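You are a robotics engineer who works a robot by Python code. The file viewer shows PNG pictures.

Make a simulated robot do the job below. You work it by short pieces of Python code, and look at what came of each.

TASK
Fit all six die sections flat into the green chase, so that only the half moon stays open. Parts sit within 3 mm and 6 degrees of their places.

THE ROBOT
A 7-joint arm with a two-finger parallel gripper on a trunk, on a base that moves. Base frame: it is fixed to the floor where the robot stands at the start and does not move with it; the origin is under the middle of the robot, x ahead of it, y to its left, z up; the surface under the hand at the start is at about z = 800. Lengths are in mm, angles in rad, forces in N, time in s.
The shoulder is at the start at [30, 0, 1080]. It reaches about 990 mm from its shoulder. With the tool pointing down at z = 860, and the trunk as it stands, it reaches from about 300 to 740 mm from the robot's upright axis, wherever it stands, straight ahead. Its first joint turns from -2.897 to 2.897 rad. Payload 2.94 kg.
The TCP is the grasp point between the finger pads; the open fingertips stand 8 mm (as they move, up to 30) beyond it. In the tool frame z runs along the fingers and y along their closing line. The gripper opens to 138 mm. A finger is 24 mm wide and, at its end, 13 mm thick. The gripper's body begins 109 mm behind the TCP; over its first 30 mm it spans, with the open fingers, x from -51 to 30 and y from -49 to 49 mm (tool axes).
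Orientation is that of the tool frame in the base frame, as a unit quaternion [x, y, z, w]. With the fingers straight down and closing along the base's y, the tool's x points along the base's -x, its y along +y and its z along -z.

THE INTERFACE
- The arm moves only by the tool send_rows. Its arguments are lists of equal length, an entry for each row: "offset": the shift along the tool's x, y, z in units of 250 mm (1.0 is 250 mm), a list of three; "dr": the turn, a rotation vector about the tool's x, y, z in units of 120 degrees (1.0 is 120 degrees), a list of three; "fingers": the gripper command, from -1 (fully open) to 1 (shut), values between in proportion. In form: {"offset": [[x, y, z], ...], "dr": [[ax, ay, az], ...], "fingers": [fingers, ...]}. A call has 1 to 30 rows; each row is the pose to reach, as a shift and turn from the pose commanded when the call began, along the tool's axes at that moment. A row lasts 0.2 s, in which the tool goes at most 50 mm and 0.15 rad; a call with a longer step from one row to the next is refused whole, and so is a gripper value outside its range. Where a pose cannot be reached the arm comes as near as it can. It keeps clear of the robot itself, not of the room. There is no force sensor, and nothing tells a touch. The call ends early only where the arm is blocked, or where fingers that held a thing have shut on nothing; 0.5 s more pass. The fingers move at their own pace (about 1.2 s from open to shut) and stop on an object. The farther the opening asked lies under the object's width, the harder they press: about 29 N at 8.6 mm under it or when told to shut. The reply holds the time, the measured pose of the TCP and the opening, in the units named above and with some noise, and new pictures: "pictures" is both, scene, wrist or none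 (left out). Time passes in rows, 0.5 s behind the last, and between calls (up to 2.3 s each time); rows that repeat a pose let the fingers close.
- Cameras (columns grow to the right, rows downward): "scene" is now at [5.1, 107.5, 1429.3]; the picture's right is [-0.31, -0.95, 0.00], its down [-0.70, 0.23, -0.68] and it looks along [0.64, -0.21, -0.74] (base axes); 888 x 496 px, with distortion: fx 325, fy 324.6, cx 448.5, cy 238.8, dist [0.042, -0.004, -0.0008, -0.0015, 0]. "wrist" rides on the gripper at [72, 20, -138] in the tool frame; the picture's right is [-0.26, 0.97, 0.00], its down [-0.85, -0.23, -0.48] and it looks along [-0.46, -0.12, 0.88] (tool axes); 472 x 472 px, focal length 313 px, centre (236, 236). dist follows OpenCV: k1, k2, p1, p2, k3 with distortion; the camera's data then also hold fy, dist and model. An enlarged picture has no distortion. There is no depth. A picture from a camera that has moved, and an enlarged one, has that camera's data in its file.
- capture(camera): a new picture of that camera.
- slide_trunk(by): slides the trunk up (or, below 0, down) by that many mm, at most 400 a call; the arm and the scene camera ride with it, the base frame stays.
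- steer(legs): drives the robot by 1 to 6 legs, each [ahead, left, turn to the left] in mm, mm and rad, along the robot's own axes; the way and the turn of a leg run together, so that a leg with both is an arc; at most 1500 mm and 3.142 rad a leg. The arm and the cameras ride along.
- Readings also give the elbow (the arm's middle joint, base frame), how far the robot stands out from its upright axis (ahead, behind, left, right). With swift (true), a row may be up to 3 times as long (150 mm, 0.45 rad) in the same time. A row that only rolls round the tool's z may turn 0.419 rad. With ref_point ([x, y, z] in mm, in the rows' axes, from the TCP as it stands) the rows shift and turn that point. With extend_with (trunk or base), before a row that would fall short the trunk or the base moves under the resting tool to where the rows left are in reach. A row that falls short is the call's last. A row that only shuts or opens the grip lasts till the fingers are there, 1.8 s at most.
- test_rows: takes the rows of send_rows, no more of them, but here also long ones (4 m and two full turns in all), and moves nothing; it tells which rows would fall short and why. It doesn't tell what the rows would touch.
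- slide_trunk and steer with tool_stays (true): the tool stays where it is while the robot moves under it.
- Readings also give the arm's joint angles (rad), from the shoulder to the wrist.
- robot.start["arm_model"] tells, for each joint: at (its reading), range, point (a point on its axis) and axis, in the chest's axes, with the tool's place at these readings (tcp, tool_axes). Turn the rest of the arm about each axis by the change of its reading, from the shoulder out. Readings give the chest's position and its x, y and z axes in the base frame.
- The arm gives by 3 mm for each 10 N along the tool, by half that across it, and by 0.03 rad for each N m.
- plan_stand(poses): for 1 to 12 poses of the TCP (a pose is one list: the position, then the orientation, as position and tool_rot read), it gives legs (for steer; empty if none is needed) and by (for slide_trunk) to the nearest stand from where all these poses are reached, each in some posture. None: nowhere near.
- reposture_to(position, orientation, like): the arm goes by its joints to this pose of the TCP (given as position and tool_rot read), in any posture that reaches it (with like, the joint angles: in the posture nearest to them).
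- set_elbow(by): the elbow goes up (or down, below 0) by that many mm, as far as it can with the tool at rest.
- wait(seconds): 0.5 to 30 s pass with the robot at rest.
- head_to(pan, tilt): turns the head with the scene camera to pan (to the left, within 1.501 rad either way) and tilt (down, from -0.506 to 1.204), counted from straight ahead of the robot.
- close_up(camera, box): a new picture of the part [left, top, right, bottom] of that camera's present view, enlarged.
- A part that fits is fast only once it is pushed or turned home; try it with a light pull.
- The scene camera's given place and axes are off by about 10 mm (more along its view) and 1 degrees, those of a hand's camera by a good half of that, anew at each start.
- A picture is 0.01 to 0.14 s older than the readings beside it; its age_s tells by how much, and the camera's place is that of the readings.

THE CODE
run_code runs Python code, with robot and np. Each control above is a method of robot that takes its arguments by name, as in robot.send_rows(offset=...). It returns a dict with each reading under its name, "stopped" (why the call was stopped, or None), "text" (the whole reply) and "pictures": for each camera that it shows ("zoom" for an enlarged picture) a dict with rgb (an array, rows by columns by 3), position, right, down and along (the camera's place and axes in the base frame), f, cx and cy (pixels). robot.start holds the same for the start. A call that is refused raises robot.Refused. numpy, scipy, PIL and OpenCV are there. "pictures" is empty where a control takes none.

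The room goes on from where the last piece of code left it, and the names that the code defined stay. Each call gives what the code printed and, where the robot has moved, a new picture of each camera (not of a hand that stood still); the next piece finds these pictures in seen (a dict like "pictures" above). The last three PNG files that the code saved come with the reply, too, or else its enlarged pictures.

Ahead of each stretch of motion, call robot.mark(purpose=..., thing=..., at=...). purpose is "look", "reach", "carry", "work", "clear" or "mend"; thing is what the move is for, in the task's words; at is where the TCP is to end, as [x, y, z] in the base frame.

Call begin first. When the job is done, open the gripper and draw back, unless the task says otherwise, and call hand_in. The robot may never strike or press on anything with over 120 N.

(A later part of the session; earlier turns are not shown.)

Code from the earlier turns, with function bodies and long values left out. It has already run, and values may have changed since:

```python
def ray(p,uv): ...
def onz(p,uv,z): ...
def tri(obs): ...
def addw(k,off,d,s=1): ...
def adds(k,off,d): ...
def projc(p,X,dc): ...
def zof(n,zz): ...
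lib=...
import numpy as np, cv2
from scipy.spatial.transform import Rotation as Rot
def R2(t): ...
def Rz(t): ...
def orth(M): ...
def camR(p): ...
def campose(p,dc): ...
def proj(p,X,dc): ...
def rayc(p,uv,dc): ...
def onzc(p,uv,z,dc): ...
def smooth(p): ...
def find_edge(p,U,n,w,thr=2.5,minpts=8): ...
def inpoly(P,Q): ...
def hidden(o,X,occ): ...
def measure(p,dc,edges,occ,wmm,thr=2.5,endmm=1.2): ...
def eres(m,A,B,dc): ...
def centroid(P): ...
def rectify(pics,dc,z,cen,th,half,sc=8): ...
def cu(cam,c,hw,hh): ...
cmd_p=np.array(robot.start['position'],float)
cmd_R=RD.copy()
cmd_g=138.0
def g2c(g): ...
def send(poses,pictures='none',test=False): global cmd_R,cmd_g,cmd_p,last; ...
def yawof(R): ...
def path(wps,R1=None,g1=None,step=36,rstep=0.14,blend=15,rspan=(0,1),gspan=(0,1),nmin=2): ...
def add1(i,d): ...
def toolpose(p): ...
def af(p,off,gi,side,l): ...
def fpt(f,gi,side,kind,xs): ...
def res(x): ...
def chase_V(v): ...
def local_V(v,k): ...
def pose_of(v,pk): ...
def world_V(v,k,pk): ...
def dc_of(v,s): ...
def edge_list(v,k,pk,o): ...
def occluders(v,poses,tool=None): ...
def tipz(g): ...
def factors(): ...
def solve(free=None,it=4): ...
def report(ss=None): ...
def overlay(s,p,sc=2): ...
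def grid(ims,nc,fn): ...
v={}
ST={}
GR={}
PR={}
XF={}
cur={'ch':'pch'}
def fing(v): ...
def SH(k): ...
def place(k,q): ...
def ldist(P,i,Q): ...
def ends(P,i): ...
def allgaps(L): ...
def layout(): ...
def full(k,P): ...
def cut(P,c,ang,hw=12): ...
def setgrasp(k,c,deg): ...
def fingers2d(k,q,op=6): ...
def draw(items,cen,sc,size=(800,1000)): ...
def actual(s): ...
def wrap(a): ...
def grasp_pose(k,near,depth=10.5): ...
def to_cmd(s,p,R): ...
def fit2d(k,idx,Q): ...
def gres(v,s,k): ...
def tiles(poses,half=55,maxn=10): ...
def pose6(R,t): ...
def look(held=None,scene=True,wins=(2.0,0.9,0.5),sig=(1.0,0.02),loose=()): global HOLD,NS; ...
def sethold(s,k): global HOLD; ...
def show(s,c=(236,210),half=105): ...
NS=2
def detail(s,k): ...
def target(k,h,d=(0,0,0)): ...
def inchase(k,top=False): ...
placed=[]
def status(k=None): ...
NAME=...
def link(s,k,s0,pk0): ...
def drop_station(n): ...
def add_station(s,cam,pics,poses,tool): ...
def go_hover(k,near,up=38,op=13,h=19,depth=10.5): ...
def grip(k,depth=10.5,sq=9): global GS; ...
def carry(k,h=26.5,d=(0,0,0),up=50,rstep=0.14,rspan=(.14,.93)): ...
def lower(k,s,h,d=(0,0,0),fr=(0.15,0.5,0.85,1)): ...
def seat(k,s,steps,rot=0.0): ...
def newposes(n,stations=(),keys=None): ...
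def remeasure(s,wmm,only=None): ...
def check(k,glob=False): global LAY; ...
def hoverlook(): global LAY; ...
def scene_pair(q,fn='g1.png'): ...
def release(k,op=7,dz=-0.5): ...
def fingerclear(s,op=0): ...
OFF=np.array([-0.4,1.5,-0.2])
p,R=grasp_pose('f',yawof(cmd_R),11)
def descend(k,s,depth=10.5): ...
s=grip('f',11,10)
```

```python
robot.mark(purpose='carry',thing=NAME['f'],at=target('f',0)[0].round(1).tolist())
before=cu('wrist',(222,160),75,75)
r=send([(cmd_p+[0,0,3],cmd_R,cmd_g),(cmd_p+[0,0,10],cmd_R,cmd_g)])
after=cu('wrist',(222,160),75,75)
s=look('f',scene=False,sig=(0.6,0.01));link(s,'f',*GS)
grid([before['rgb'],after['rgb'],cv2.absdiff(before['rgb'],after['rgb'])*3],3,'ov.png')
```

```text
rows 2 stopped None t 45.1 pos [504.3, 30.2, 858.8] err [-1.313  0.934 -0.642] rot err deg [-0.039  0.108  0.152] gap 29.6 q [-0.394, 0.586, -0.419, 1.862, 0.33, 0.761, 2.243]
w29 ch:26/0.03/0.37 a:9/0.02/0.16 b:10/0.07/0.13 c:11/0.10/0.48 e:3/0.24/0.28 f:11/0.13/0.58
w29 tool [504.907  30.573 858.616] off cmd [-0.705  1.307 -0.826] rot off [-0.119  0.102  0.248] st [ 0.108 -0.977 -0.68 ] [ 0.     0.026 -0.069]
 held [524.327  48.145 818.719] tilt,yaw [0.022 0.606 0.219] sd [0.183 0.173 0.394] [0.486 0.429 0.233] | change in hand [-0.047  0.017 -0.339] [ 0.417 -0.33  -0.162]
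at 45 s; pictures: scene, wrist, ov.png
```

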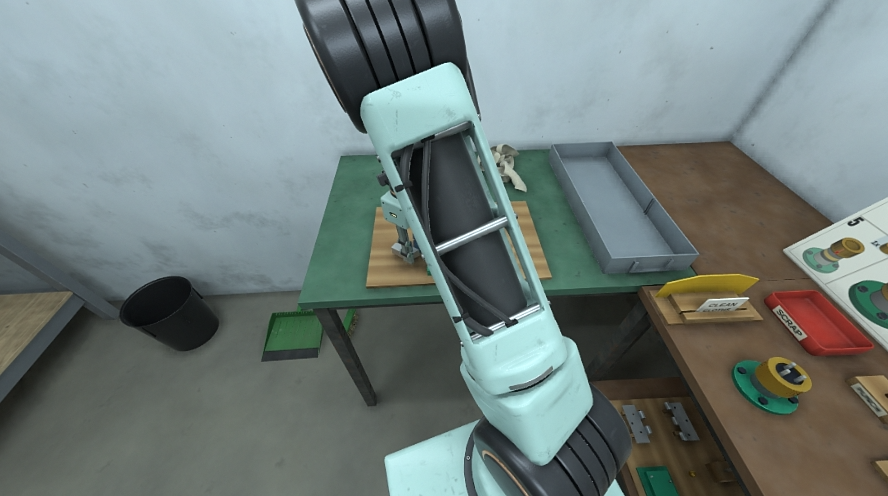

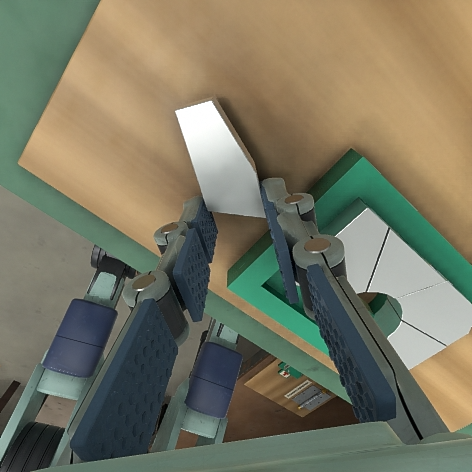

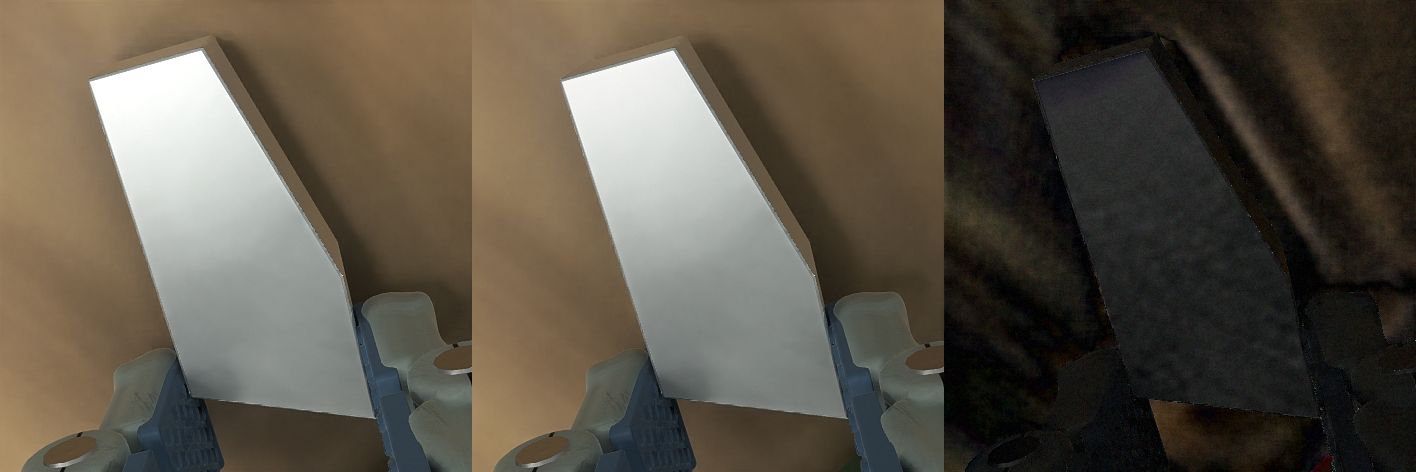

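```python
src=lib[lib.index('def find_edge'):lib.index('def inpoly')].replace("    G=np.linalg.norm","    if Wd==472:\n        gl=np.maximum(prof[:,0].min(1),prof[:,-1].min(1))>172\n        prof[gl]=np.minimum(prof[gl],122)\n    G=np.linalg.norm")
exec(src)
for q in [q for q in ST if q[0]=='w' and int(q[1:])>=15]: remeasure(q,0.7)
sd=solve(it=2);report([q for q in ST if q[0]=='w' and int(q[1:])>=23]);LAY=layout();status()
sethold('w29','f')
OFF=np.array([-0.4,1.3,0.])
r=carry('f',h=26.5,d=(-0.7,-1.5,0),up=40,rspan=(.12,.93))
```

```text
w23 ch:18/0.04/0.59 a:8/0.10/0.61 b:14/0.05/0.20 c:4/0.08/0.11 d:4/0.02/0.09 e:15/0.02/0.29 f:8/0.02/0.19
w24 ch:22/0.03/0.60 a:8/0.09/0.42 b:17/0.06/0.19 c:4/0.06/0.10 d:4/0.02/0.05 e:11/0.03/0.37 f:6/0.06/0.24
w25 ch:22/0.03/0.60 a:8/0.12/0.49 b:8/0.03/0.12 c:5/0.02/0.12 d:4/0.02/0.04 e:11/0.05/0.34 f:6/0.08/0.22
w26 ch:25/0.03/0.26 a:11/0.04/0.25 b:14/0.06/0.21 c:11/0.04/0.33 e:4/0.24/0.32 f:8/0.03/0.17
w27 ch:28/0.04/0.31 a:9/0.13/0.55 b:14/0.03/0.16 c:10/0.06/0.25 e:3/0.30/0.33 f:9/0.03/0.12
w28 ch:24/0.05/0.61 a:8/0.09/0.50 b:10/0.04/0.13 c:11/0.04/0.30 e:3/0.20/0.24 f:9/0.04/0.51
w29 ch:26/0.03/0.62 a:9/0.06/0.19 b:10/0.04/0.13 c:12/0.03/0.33 e:3/0.23/0.25 f:9/0.06/0.30
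wall gap, seam [0.625 0.659] max res 0.07075893454943427
a from its place [ 0.583 -0.229] deg -0.21 above floor -0.0
e from its place [ 0.235 -0.768] deg 0.08 above floor -0.0
c from its place [ 0.116 -0.311] deg 0.05 above floor -0.0
b from its place [0.251 0.317] deg -0.03 above floor -0.0
{'a-w2': [-0.03, 0.14], 'a-w3': [0.04, 0.09], 'a-w4': [0.4, 0.44], 'e-w4': [-0.12, -0.16], 'e-w0': [0.87, 0.88], 'b-w1': [0.29, 0.31], 'b-w2': [0.29, 0.42], 'c-w2': [0.54, 0.47], 'a-e': [1.19, 0.94], 'b-c': [1.13, 1.04], 'c-a': [0.35, 0.41]}
yaw -104.92068631293895 7 every row is in reach
rows 7 stopped None t 46.9 pos [461.6, -67.4, 885.4] err [ 1.033  1.938 -1.947] rot err deg [-0.468  0.25   0.127] gap 29.6 q [-0.138, 0.438, -0.346, 1.991, 0.204, 0.745, 1.501]
at 47 s; pictures: scene, wrist
```

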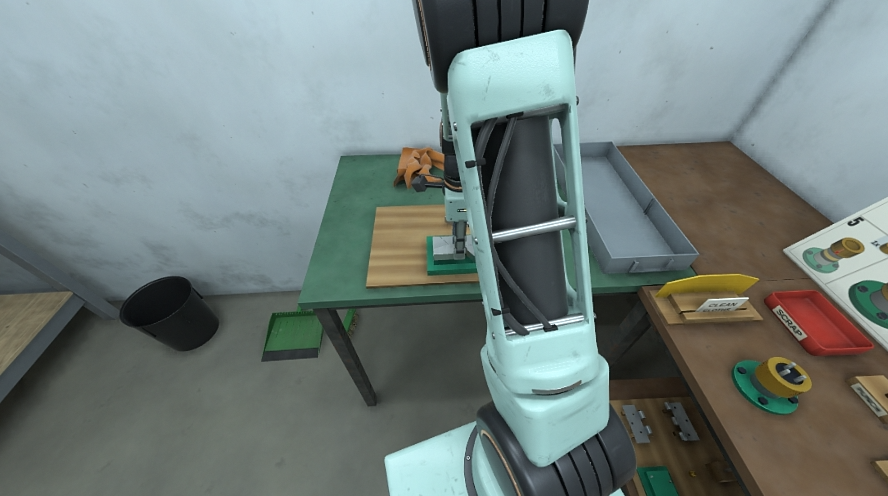

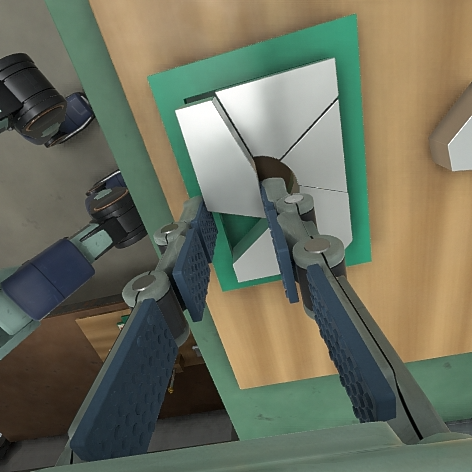

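```python
look.__defaults__=(None,True,(2.0,0.9,0.65),(1.0,0.02),())
s=check('f',True);fingerclear(s)
```

```text
w30 ch:20/0.03/0.24 a:5/0.05/0.24 b:11/0.33/0.54 c:9/0.04/0.22 d:5/0.05/0.15 e:6/0.03/0.06 f:16/0.18/0.46
s30 ch:4/0.08/0.10 a:1/0.02/0.02 b:3/0.18/0.32 c:2/0.05/0.07 d:1/0.18/0.19 e:3/0.05/0.81 f:1/0.13/0.13
w30 tool [461.943 -67.929 886.145] off cmd [ 1.376  1.409 -1.202] rot off [-0.212  0.235  0.216] st [-0.119 -0.62   0.665] [ 0.05  -0.068 -0.091]
 held [468.136 -41.403 848.185] tilt,yaw [-0.564  0.137 35.546] sd [0.171 0.185 0.271] [0.222 0.222 0.169] | change in hand [ 0.941  0.222 -1.849] [-0.184 -0.315  0.236]
w30 ch:20/0.04/0.23 a:5/0.04/0.21 b:11/0.36/0.52 c:9/0.03/0.21 d:5/0.05/0.14 e:6/0.03/0.06 f:16/0.23/0.39
wall gap, seam [0.635 0.637] max res 0.059565368276332964
off [ 1.399  1.555 -1.177]
chase shift [ 0.042 -0.117  0.   ]
a from its place [ 0.577 -0.173] deg -0.08 above floor 0.0
e from its place [ 0.299 -0.6  ] deg 0.07 above floor 0.0
c from its place [ 0.145 -0.343] deg 0.01 above floor 0.0
b from its place [0.266 0.738] deg -0.15 above floor 0.0
{'a-w2': [0.02, 0.12], 'a-w3': [0.1, 0.11], 'a-w4': [0.47, 0.48], 'e-w4': [0.05, 0.02], 'e-w0': [0.94, 0.96], 'b-w1': [-0.18, -0.03], 'b-w2': [0.27, 0.4], 'c-w2': [0.51, 0.47], 'a-e': [1.04, 0.9], 'b-c': [1.52, 1.37], 'c-a': [0.32, 0.29]}
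f from its place [ 0.907 -0.302] deg -0.11 above floor 26.22
{'f-w0': [1.5, 1.58], 'f-w1': [0.93, 0.94], 'f-b': [0.33, 0.32]}
finger -1 X -52.1 -39.1 Y -11.1 12.9 tip above floor 35.6 {'a': 44.6, 'e': 27.0, 'c': 44.1, 'b': 31.2}
finger 1 X -9.5 3.5 Y -11.1 12.9 tip above floor 35.5 {'a': 5.1, 'e': 7.3, 'c': 3.4, 'b': 5.3}
at 47 s; pictures: ov.png
```

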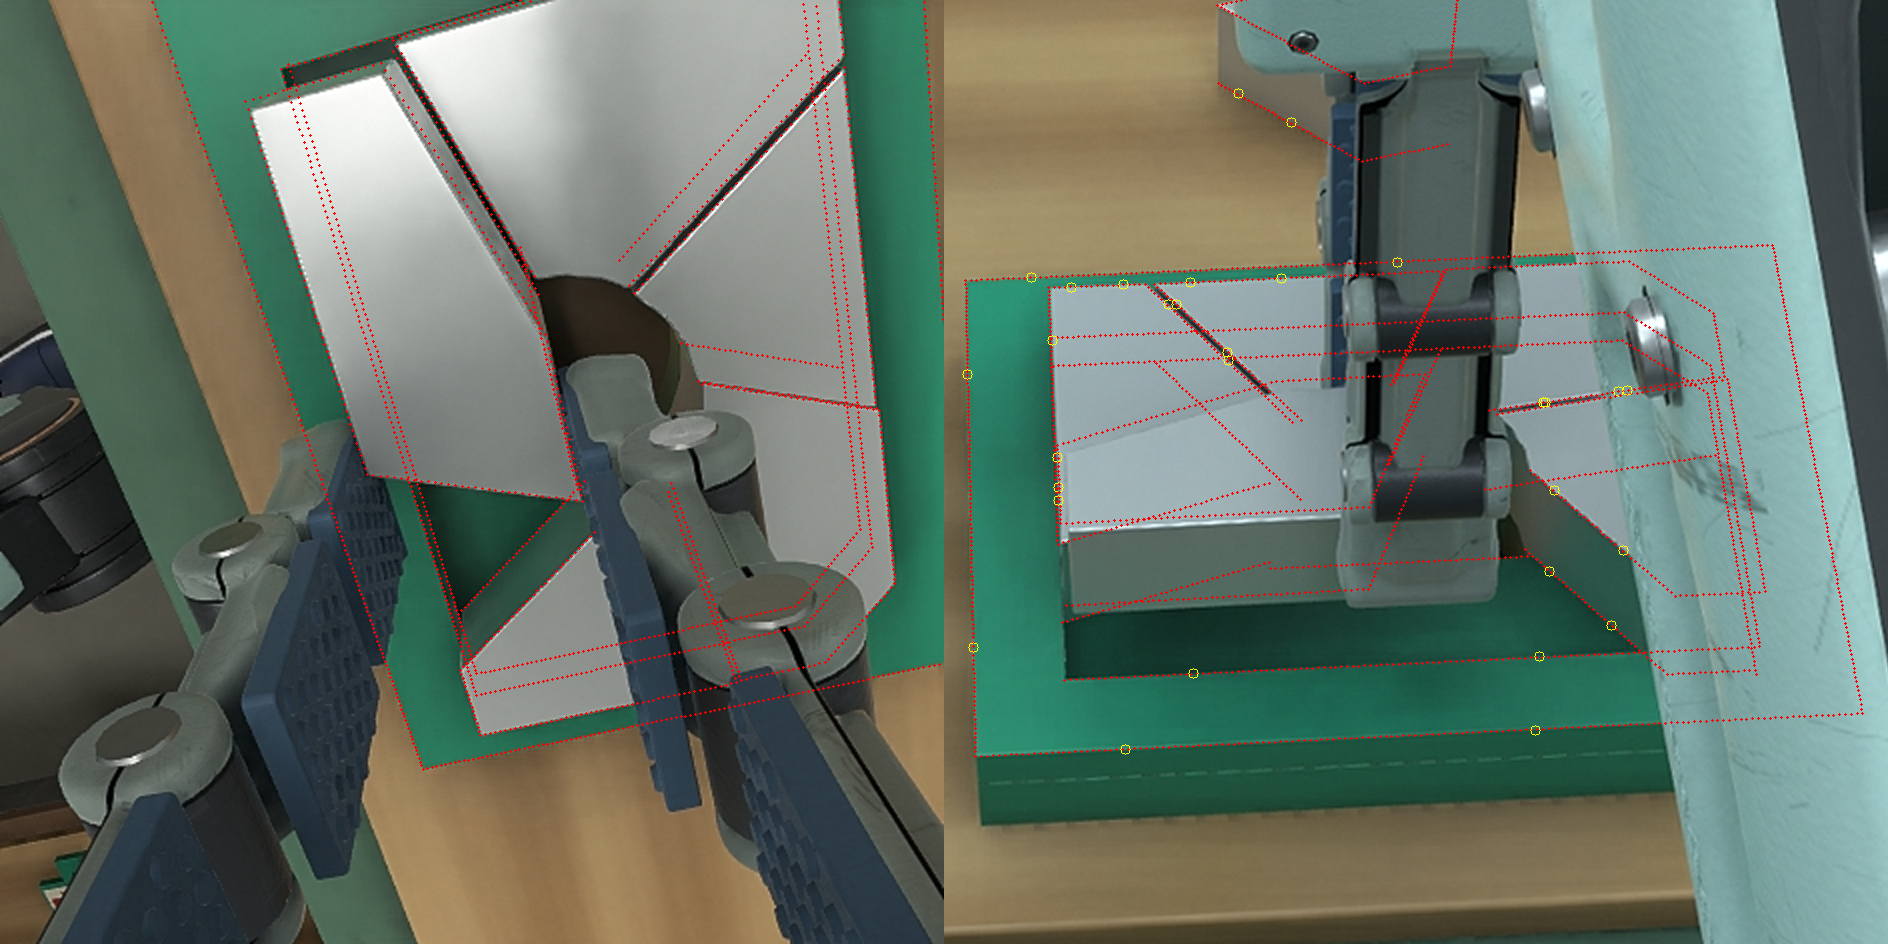

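```python
now=cu('wrist',(222,160),75,75)
detail('w30','f');detail('w30','b')
z=cu('wrist',(215,120),45,45)
grid([overlay('w30',z),cv2.resize(z['rgb'],None,fx=2,fy=2,interpolation=cv2.INTER_CUBIC)],2,'g1.png')
e0=cv2.Canny(after['rgb'],60,140);im=now['rgb'].copy();im[e0>0]=(255,0,0)
grid([cv2.resize(x,None,fx=2,fy=2,interpolation=cv2.INTER_NEAREST) for x in(now['rgb'],im)],2,'ov.png')
```

```text
w30 f (0, 1) [0.104 0.136] 26 60 0
w30 f (4, 0) [0.36  0.221] 15 53 1
w30 f (1, 2) [-0.147 -0.044] 75 37 0
w30 f (2, 3) [0.236 0.246] 33 35 1
w30 f (3, 4) [-0.201 -0.236] 70 23 1
w30 f (8, 9) [-0.329 -0.27 ] 81 72 0
w30 f (4, 0) [0.367 0.389] 8 56 1
w30 f (0, 1) [0.121 0.18 ] 62 58 0
w30 f (1, 2) [-0.204 -0.146] 35 45 0
w30 f (4, 0) [-0.297 -0.27 ] 10 35 1
w30 f (2, 3) [0.236 0.246] 33 36 1
w30 f (3, 4) [-0.183 -0.183] 15 23 1
w30 f (8, 9) [-0.33  -0.331] 19 89 0
w30 f (1, 2) [-0.035 -0.008] 27 31 0
w30 f (2, 3) [0.242 0.252] 33 37 1
w30 f (3, 4) [-0.19  -0.192] 11 23 1
w30 b (3, 4) [0.14  0.037] 57 46 0
w30 b (4, 0) [0.411 0.44 ] 51 43 1
w30 b (0, 1) [-0.004  0.074] 41 43 0
w30 b (1, 2) [0.312 0.402] 87 76 0
w30 b (4, 0) [0.483 0.523] 69 46 1
w30 b (1, 2) [0.413 0.444] 27 72 0
w30 b (3, 4) [-0.045  0.05 ] 21 48 0
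w30 b (4, 0) [0.426 0.471] 85 44 1
w30 b (0, 1) [-0.001  0.071] 41 42 0
w30 b (1, 2) [0.295 0.309] 16 76 0
w30 b (4, 0) [0.486 0.524] 67 46 1
at 47 s; pictures: g1.png, ov.png
```

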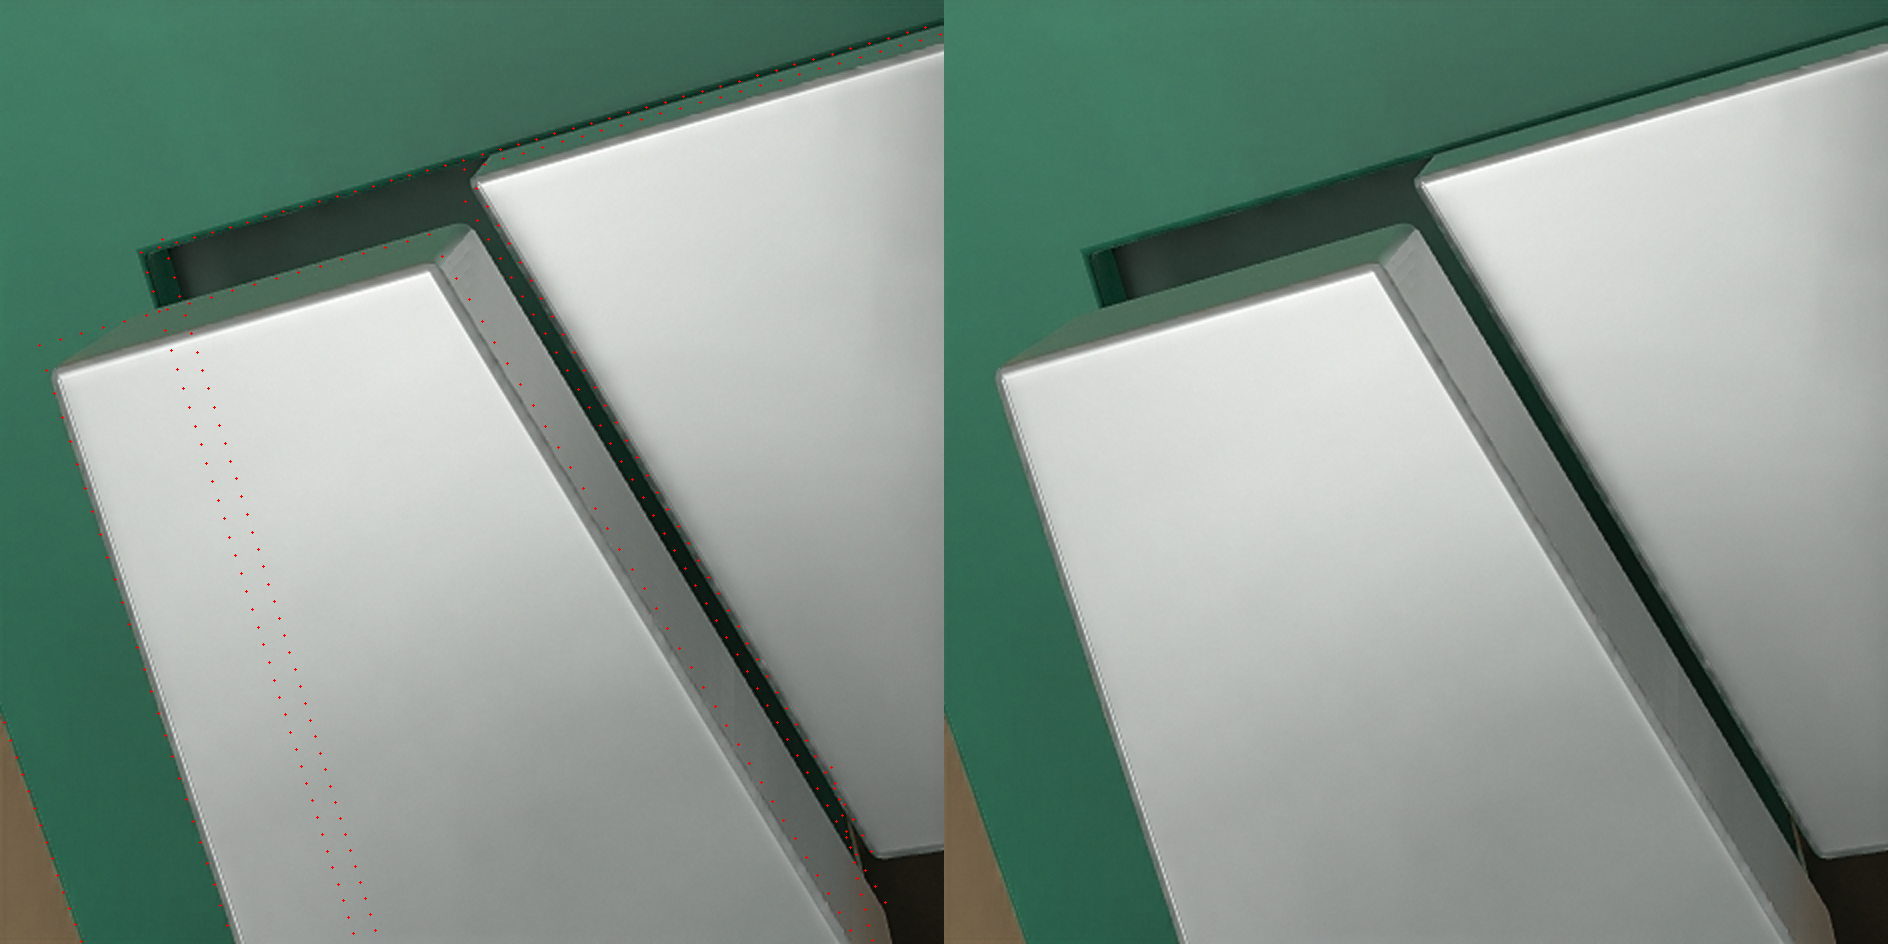

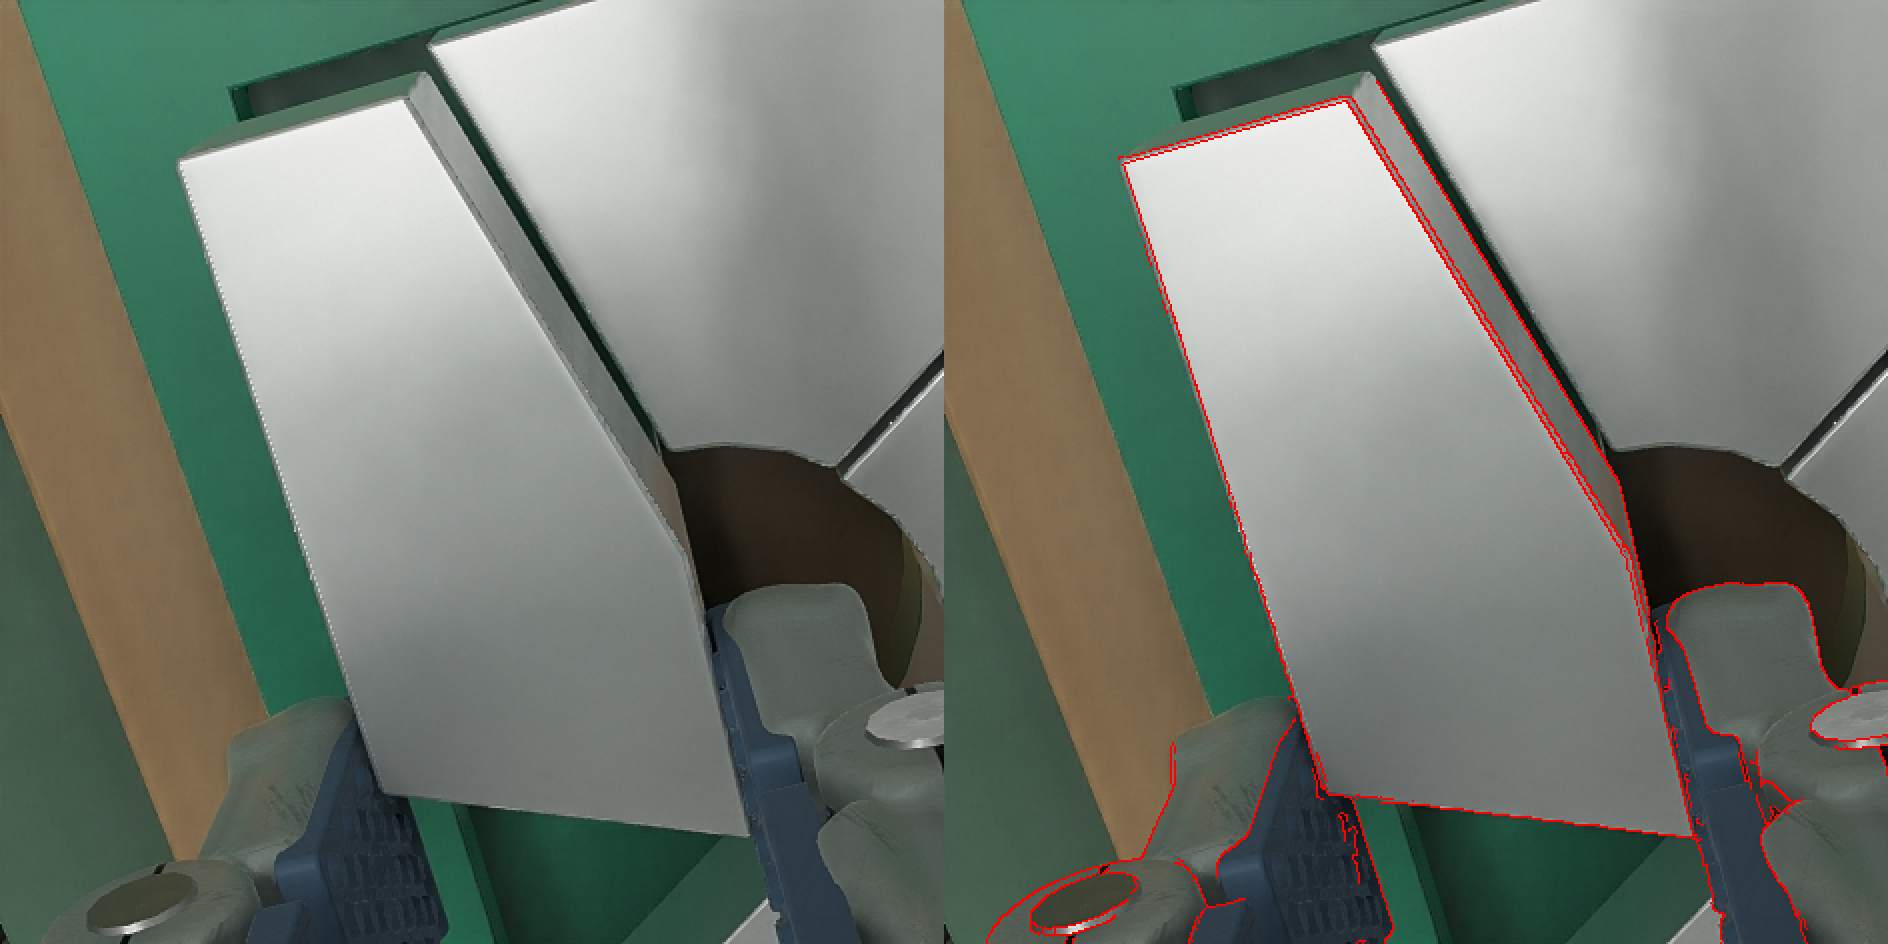

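```python
def look(held=None,scene=True,sig=(0.25,0.003),loose=(),wlast=0.42):
    global NS,HOLD
    NS+=1;s='w%d'%NS;p0=cu('wrist',(236,236),236,236);tp=toolpose(p0);T=(*tp,last['finger_gap']);free=['st'+s]+[cur[k] for k in loose];ss=[s]
    def attach(t,R):
        v[pk]=pose6(R@HOLD[0],t+R@HOLD[1]);PR[pk]=(v[pk].copy(),np.r_[[sig[0]]*3,sig[1],sig[1],0.01])
    if held: pk='h%d'%NS+held;attach(*tp);cur[held]=pk;free.append(pk)
    add_station(s,'w',tiles(cur),cur,T)
    if scene:
        ss.append('s%d'%NS);u=proj(robot.start['pictures']['scene'],tp[0]-[0,0,30],v['s'])[0];ps=[cu('scene',(459,250),64,36)]
        if abs(u[0]-459)>45 or abs(u[1]-250)>24: ps.append(cu('scene',u,64,36))
        add_station(ss[1],'s',ps,cur,T);free.append('st'+ss[1])
    for w,ks in((2.0,[k for k in cur if k!=held and k not in placed]),(0.8,[k for k in cur if k!=held])):
        remeasure(s,w,ks)
        if scene: remeasure(ss[1],0.9,ks)
        solve([b for b in free if b.startswith(('st','pg'))],3)
    if held: attach(*actual(s))
    for it in range(2):
        for q in ss: remeasure(q,wlast)
        sd=solve(free,2)
    report(ss);pa,Ra=actual(s)
    print(s,'tool',pa,'off cmd',pa-cmd_p,'rot off',np.degrees(Rot.from_matrix(Ra@cmd_R.T).as_rotvec()))
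    if held:
        R,t=pose_of(v,pk);H=(Ra.T@R,Ra.T@(t-pa))
        print(' held',v[pk][:3],'tilt,yaw',np.degrees(v[pk][3:]),'| change in hand',H[1]-HOLD[1],np.degrees(Rot.from_matrix(H[0]@HOLD[0].T).as_rotvec()));HOLD=H
    return s
def check(k,glob=False):
    global LAY
    newposes(NS+1);s=look(k,loose=placed+['ch']);link(s,k,*GS)
    if glob: sd=solve(it=2);report([s]);LAY=layout();sethold(s,k);print('off',actual(s)[0]-cmd_p)
    print('chase shift',v[cur['ch']]-v['pch']);status();status(k);show(s,c=(245,190),half=130);return s
drop_station(30)
for b in [b for b in v if b.startswith(('inn30','pch30'))]: del v[b],XF[b]
cur=dict(ST['w29']['poses']);sd=solve(it=2);sethold('w29','f')
s=check('f',True);fingerclear(s)
```

```text
w31 ch:20/0.05/0.23 a:5/0.05/0.23 b:11/0.07/0.15 c:9/0.04/0.24 d:5/0.07/0.16 e:6/0.04/0.05 f:14/0.08/0.57
s31 ch:4/0.07/0.16 a:1/0.06/0.08 b:3/0.07/0.11 c:2/0.53/0.99 d:1/0.24/0.24 e:3/0.04/0.89 f:3/0.18/0.27
w31 tool [461.926 -67.792 886.136] off cmd [ 1.359  1.546 -1.211] rot off [-0.228  0.17   0.184]
 held [467.446 -42.27  845.108] tilt,yaw [-0.382  0.236 35.586] | change in hand [-0.161 -0.23   0.686] [ 0.024 -0.163  0.167]
w31 ch:20/0.03/0.23 a:5/0.04/0.22 b:11/0.07/0.15 c:9/0.04/0.22 d:5/0.07/0.16 e:6/0.03/0.05 f:14/0.07/0.57
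wall gap, seam [0.623 0.652] max res 0.06502159261592932
off [ 1.357  1.49  -1.215]
chase shift [ 0.049 -0.219  0.001]
a from its place [ 0.554 -0.167] deg -0.08 above floor -0.0
e from its place [ 0.3   -0.575] deg 0.06 above floor -0.0
c from its place [ 0.111 -0.308] deg 0.01 above floor -0.0
b from its place [0.265 0.434] deg -0.05 above floor -0.0
{'a-w2': [0.03, 0.14], 'a-w3': [0.1, 0.12], 'a-w4': [0.46, 0.48], 'e-w4': [0.06, 0.04], 'e-w0': [0.93, 0.95], 'b-w1': [0.17, 0.2], 'b-w2': [0.28, 0.39], 'c-w2': [0.53, 0.49], 'a-e': [1.03, 0.89], 'b-c': [1.2, 1.13], 'c-a': [0.35, 0.33]}
f from its place [ 0.59  -1.284] deg 0.02 above floor 24.27
{'f-w0': [1.22, 1.17], 'f-w1': [1.92, 1.92], 'f-b': [0.85, 0.86]}
finger -1 X -52.1 -39.1 Y -11.1 13.0 tip above floor 35.7 {'a': 44.6, 'e': 27.0, 'c': 44.1, 'b': 31.2}
finger 1 X -9.5 3.5 Y -11.1 12.9 tip above floor 35.7 {'a': 5.1, 'e': 7.3, 'c': 3.4, 'b': 5.0}
at 47 s; pictures: ov.png
```

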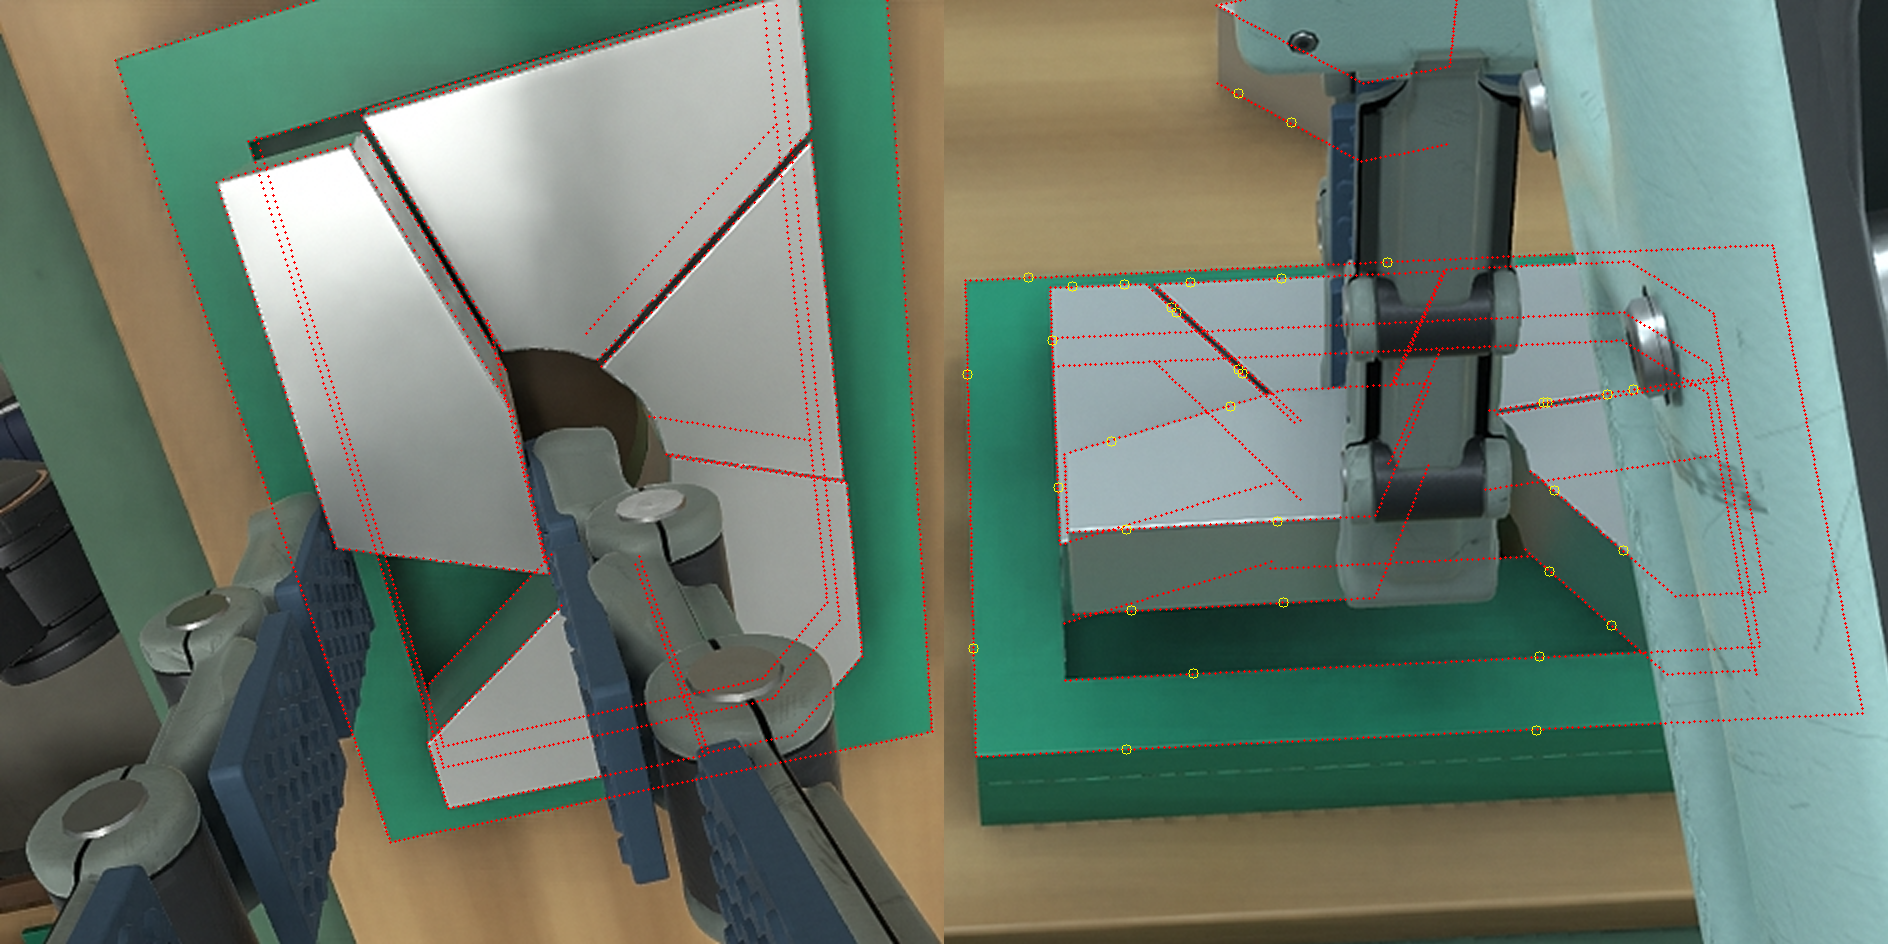

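```python
d=(0,0,0)
r=seat('f',s,[(21,0,d),(16,0,d),(12,0,d),(9.8,0,d)])
```

```text
move [ -0.     -0.    -14.466] [ 0. -0. -0.]
rows 4 stopped None t 48.1 pos [458.6, -67.0, 872.0] err [-1.967  2.338 -0.881] rot err deg [0.084 0.096 0.128] gap 29.6 q [-0.124, 0.463, -0.333, 2.005, 0.225, 0.709, 1.48]
at 48 s; pictures: scene, wrist
```

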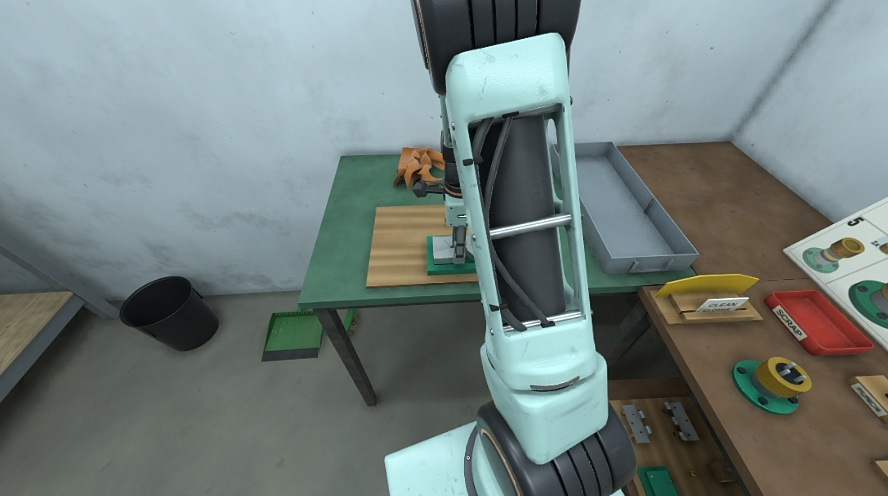

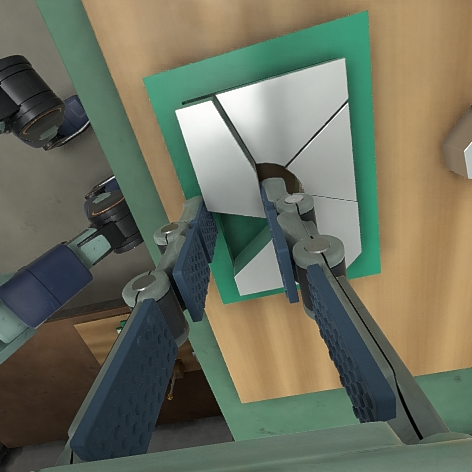

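```python
s=check('f');fingerclear(s,2)
```

```text
w32 ch:24/0.04/0.16 a:5/0.03/0.17 b:11/0.06/0.13 c:7/0.13/0.21 d:4/0.08/0.15 e:10/0.01/0.05 f:13/0.06/0.36
s32 ch:4/0.06/0.15 a:1/0.15/0.16 b:3/0.07/0.09 c:2/0.52/1.00 e:2/0.04/0.08 f:3/0.09/0.19
w32 tool [461.035 -67.184 872.485] off cmd [ 0.467  2.154 -0.396] rot off [0.058 0.039 0.151]
 held [466.613 -41.532 831.348] tilt,yaw [-0.272  0.163 35.427] | change in hand [-0.014 -0.036  0.008] [ 0.103 -0.074  0.095]
chase shift [ 0.059 -0.147  0.   ]
a from its place [ 0.527 -0.105] deg -0.07 above floor -0.0
e from its place [ 0.31  -0.567] deg 0.07 above floor -0.0
c from its place [ 0.089 -0.3  ] deg 0.01 above floor -0.0
b from its place [0.245 0.447] deg 0.01 above floor -0.0
{'a-w2': [0.07, 0.16], 'a-w3': [0.17, 0.18], 'a-w4': [0.53, 0.53], 'e-w4': [0.07, 0.05], 'e-w0': [0.94, 0.96], 'b-w1': [0.19, 0.15], 'b-w2': [0.32, 0.41], 'c-w2': [0.55, 0.52], 'a-e': [1.0, 0.87], 'b-c': [1.18, 1.16], 'c-a': [0.31, 0.28]}
f from its place [-0.418 -0.72 ] deg -0.1 above floor 10.76
{'f-w0': [0.17, 0.23], 'f-w1': [1.33, 1.36], 'f-b': [1.66, 1.54]}
finger -1 X -55.1 -40.1 Y -10.5 13.5 tip above floor 22.1 {'a': 45.6, 'e': 28.0, 'c': 45.1, 'b': 32.0}
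finger 1 X -10.5 4.5 Y -10.6 13.4 tip above floor 22.1 {'a': 4.6, 'e': 7.7, 'c': 2.3, 'b': 4.4}
at 48 s; pictures: ov.png
```

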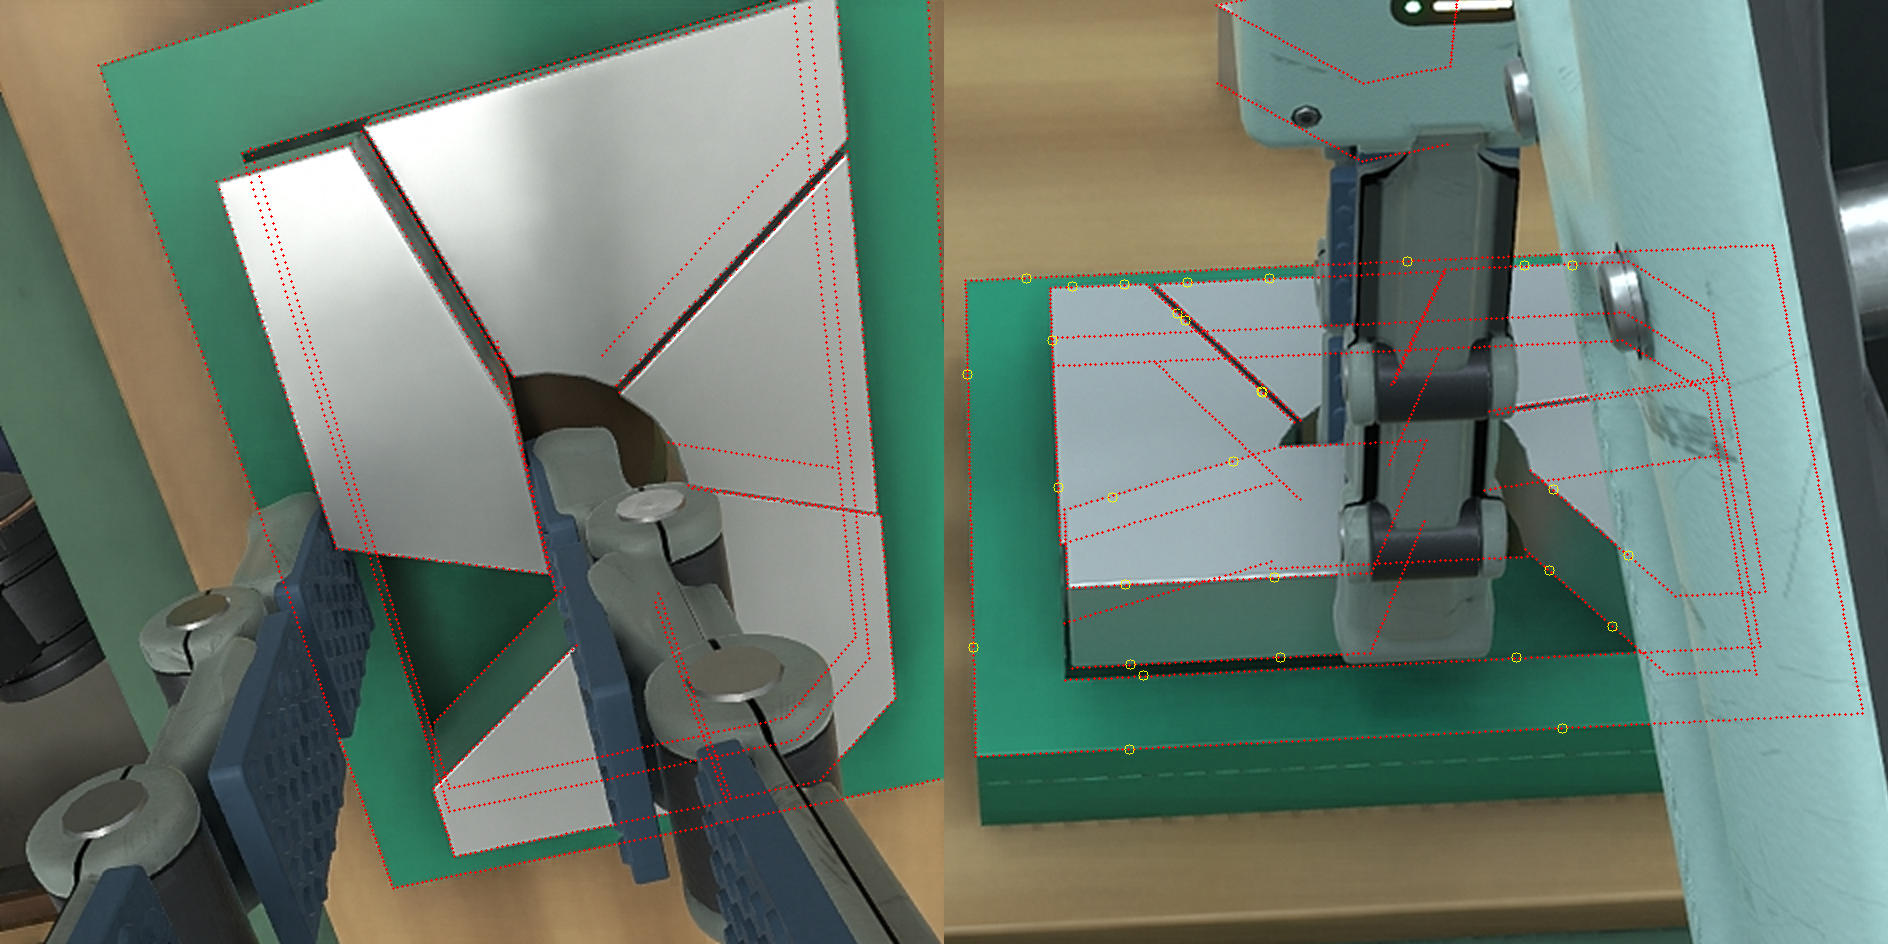

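```python
d=(-0.45,0.45,0);e=(0.35,-0.7,0)
r=seat('f',s,[(10,1,e),(7.5,1,e),(4.5,1,e),(1.6,1,d),(0.5,1,d)])
```

```text
move [  0.266   1.14  -10.264] [ 0. -0.  0.]
rows 5 stopped None t 49.4 pos [460.8, -66.1, 860.8] err [-0.033  2.098 -1.817] rot err deg [0.084 0.096 0.128] gap 29.6 q [-0.117, 0.483, -0.325, 2.009, 0.237, 0.682, 1.471]
at 49 s; pictures: scene, wrist
```

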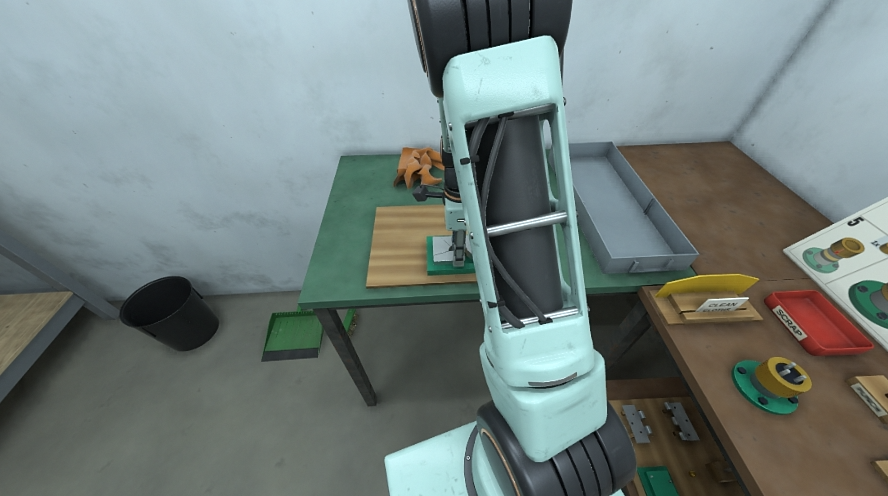

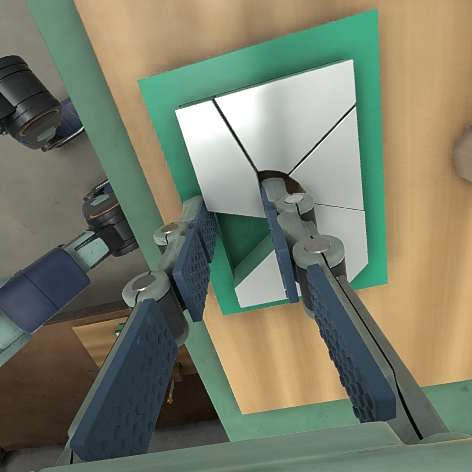

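```python
s=check('f');fingerclear(s,2)
```

```text
w33 ch:24/0.03/0.17 a:4/0.02/0.14 b:10/0.08/0.13 c:5/0.12/0.22 d:2/0.01/0.03 e:9/0.01/0.06 f:13/0.08/0.44
s33 ch:4/0.06/0.14 b:4/0.04/0.07 c:2/0.51/0.99 e:2/0.09/0.41 f:3/0.06/0.16
w33 tool [461.155 -66.32  861.709] off cmd [ 0.322  1.878 -0.908] rot off [0.09  0.033 0.152]
 held [466.796 -40.683 820.766] tilt,yaw [-0.3    0.197 35.714] | change in hand [-0.021  0.066 -0.179] [ 0.024 -0.068 -0.286]
chase shift [0.016 0.008 0.   ]
a from its place [ 0.527 -0.087] deg -0.03 above floor -0.0
e from its place [ 0.299 -0.597] deg 0.14 above floor -0.0
c from its place [ 0.078 -0.298] deg 0.01 above floor -0.0
b from its place [0.242 0.43 ] deg 0.03 above floor -0.0
{'a-w2': [0.08, 0.15], 'a-w3': [0.18, 0.18], 'a-w4': [0.55, 0.54], 'e-w4': [0.07, -0.02], 'e-w0': [0.95, 0.95], 'b-w1': [0.22, 0.16], 'b-w2': [0.33, 0.42], 'c-w2': [0.56, 0.53], 'a-e': [1.04, 0.88], 'b-c': [1.16, 1.15], 'c-a': [0.3, 0.25]}
f from its place [-0.387 -0.001] deg 0.21 above floor 0.18
{'f-w0': [0.31, 0.09], 'f-w1': [0.68, 0.62], 'f-b': [1.35, 1.44]}
finger -1 X -55.1 -40.1 Y -9.8 14.2 tip above floor 11.3 {'a': 45.7, 'e': 28.6, 'c': 45.0, 'b': 31.8}
finger 1 X -10.5 4.5 Y -9.8 14.2 tip above floor 11.3 {'a': 5.1, 'e': 8.5, 'c': 1.8, 'b': 3.6}
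at 49 s; pictures: ov.png
```

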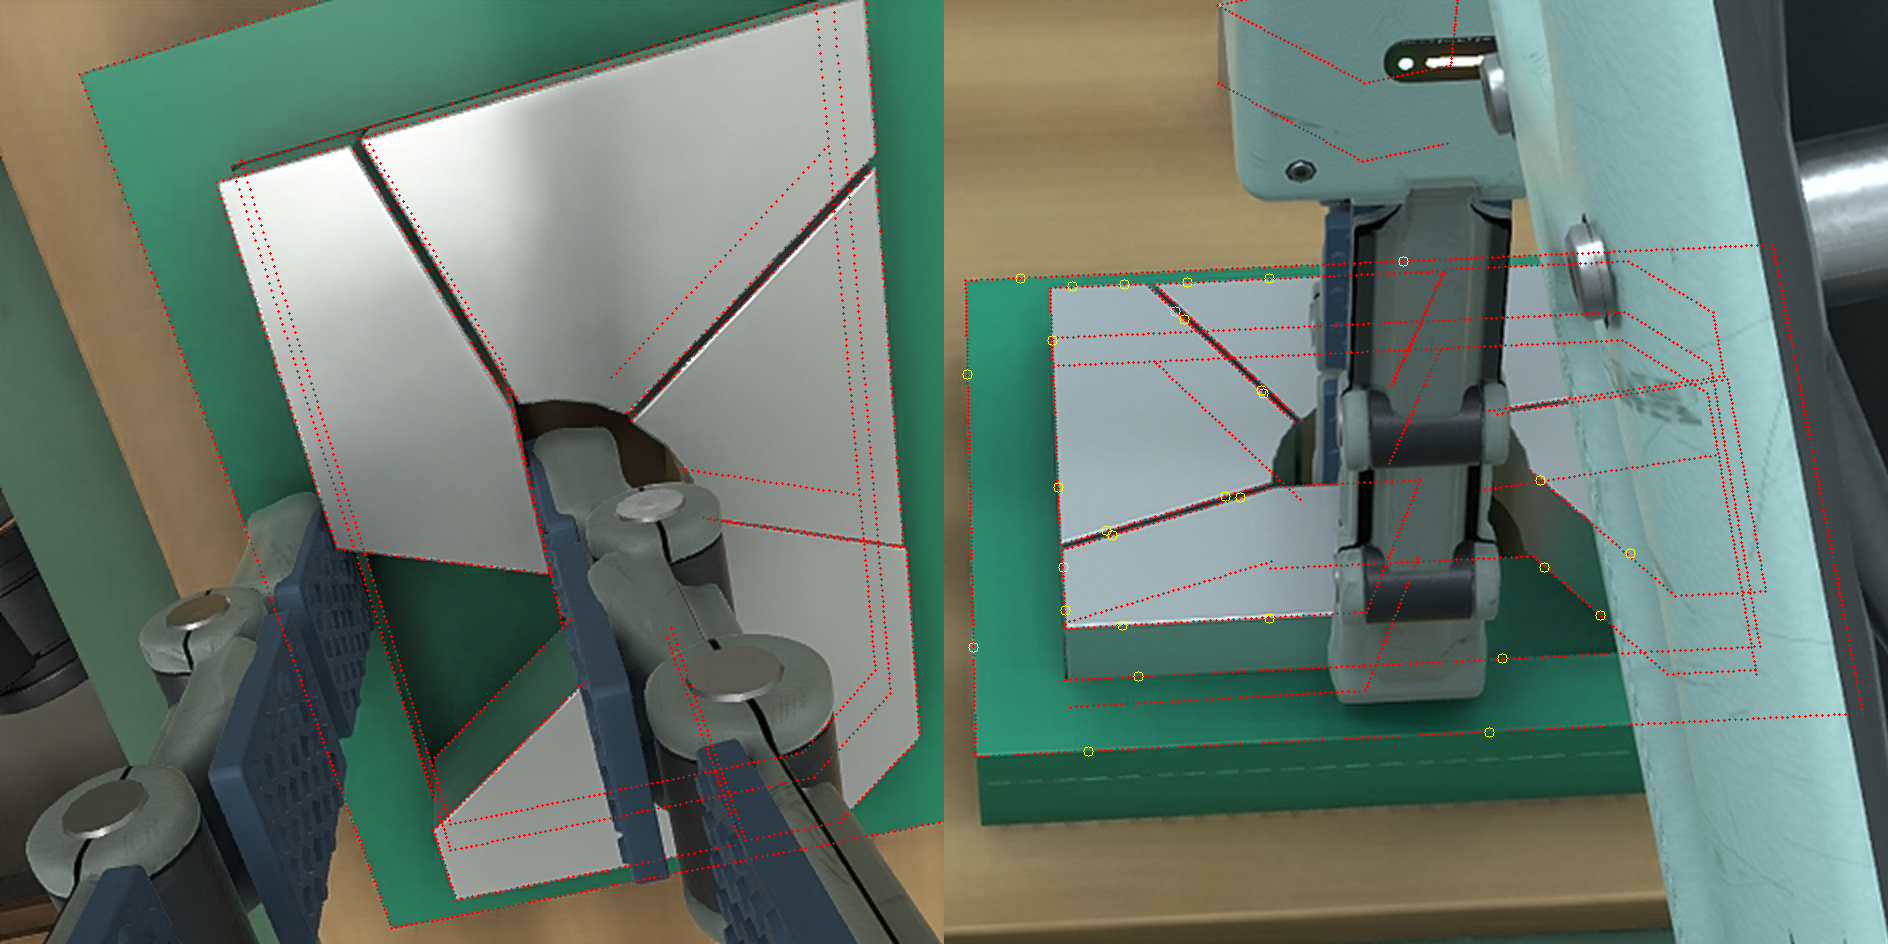

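```python
setgrasp('d',(-25,-4.3),0)
release('f',op=4.5,dz=0)
OFF=np.array([-0.5,1.6,-0.3])
r=go_hover('d',-92,op=12,depth=7.5,h=17,up=40)
```

```text
d centre [-24.949  -4.3  ] width 29.3 contacts 11.8 0.1 com [ -2.4 -11.5]
rows 1 stopped None t 50.0 pos [460.9, -66.2, 860.9] err [ 0.067  1.998 -1.717] rot err deg [0.084 0.096 0.128] gap 34.0 q [-0.117, 0.485, -0.325, 2.009, 0.237, 0.682, 1.471]
yaw -92.05263246305756 7 every row is in reach
rows 7 stopped None t 51.9 pos [597.9, -121.2, 868.1] err [-0.169  1.613 -1.869] rot err deg [-0.162  0.003 -0.216] gap 40.8 q [0.035, 0.789, -0.272, 1.415, 0.23, 0.969, 1.25]
at 52 s; pictures: scene, wrist
```

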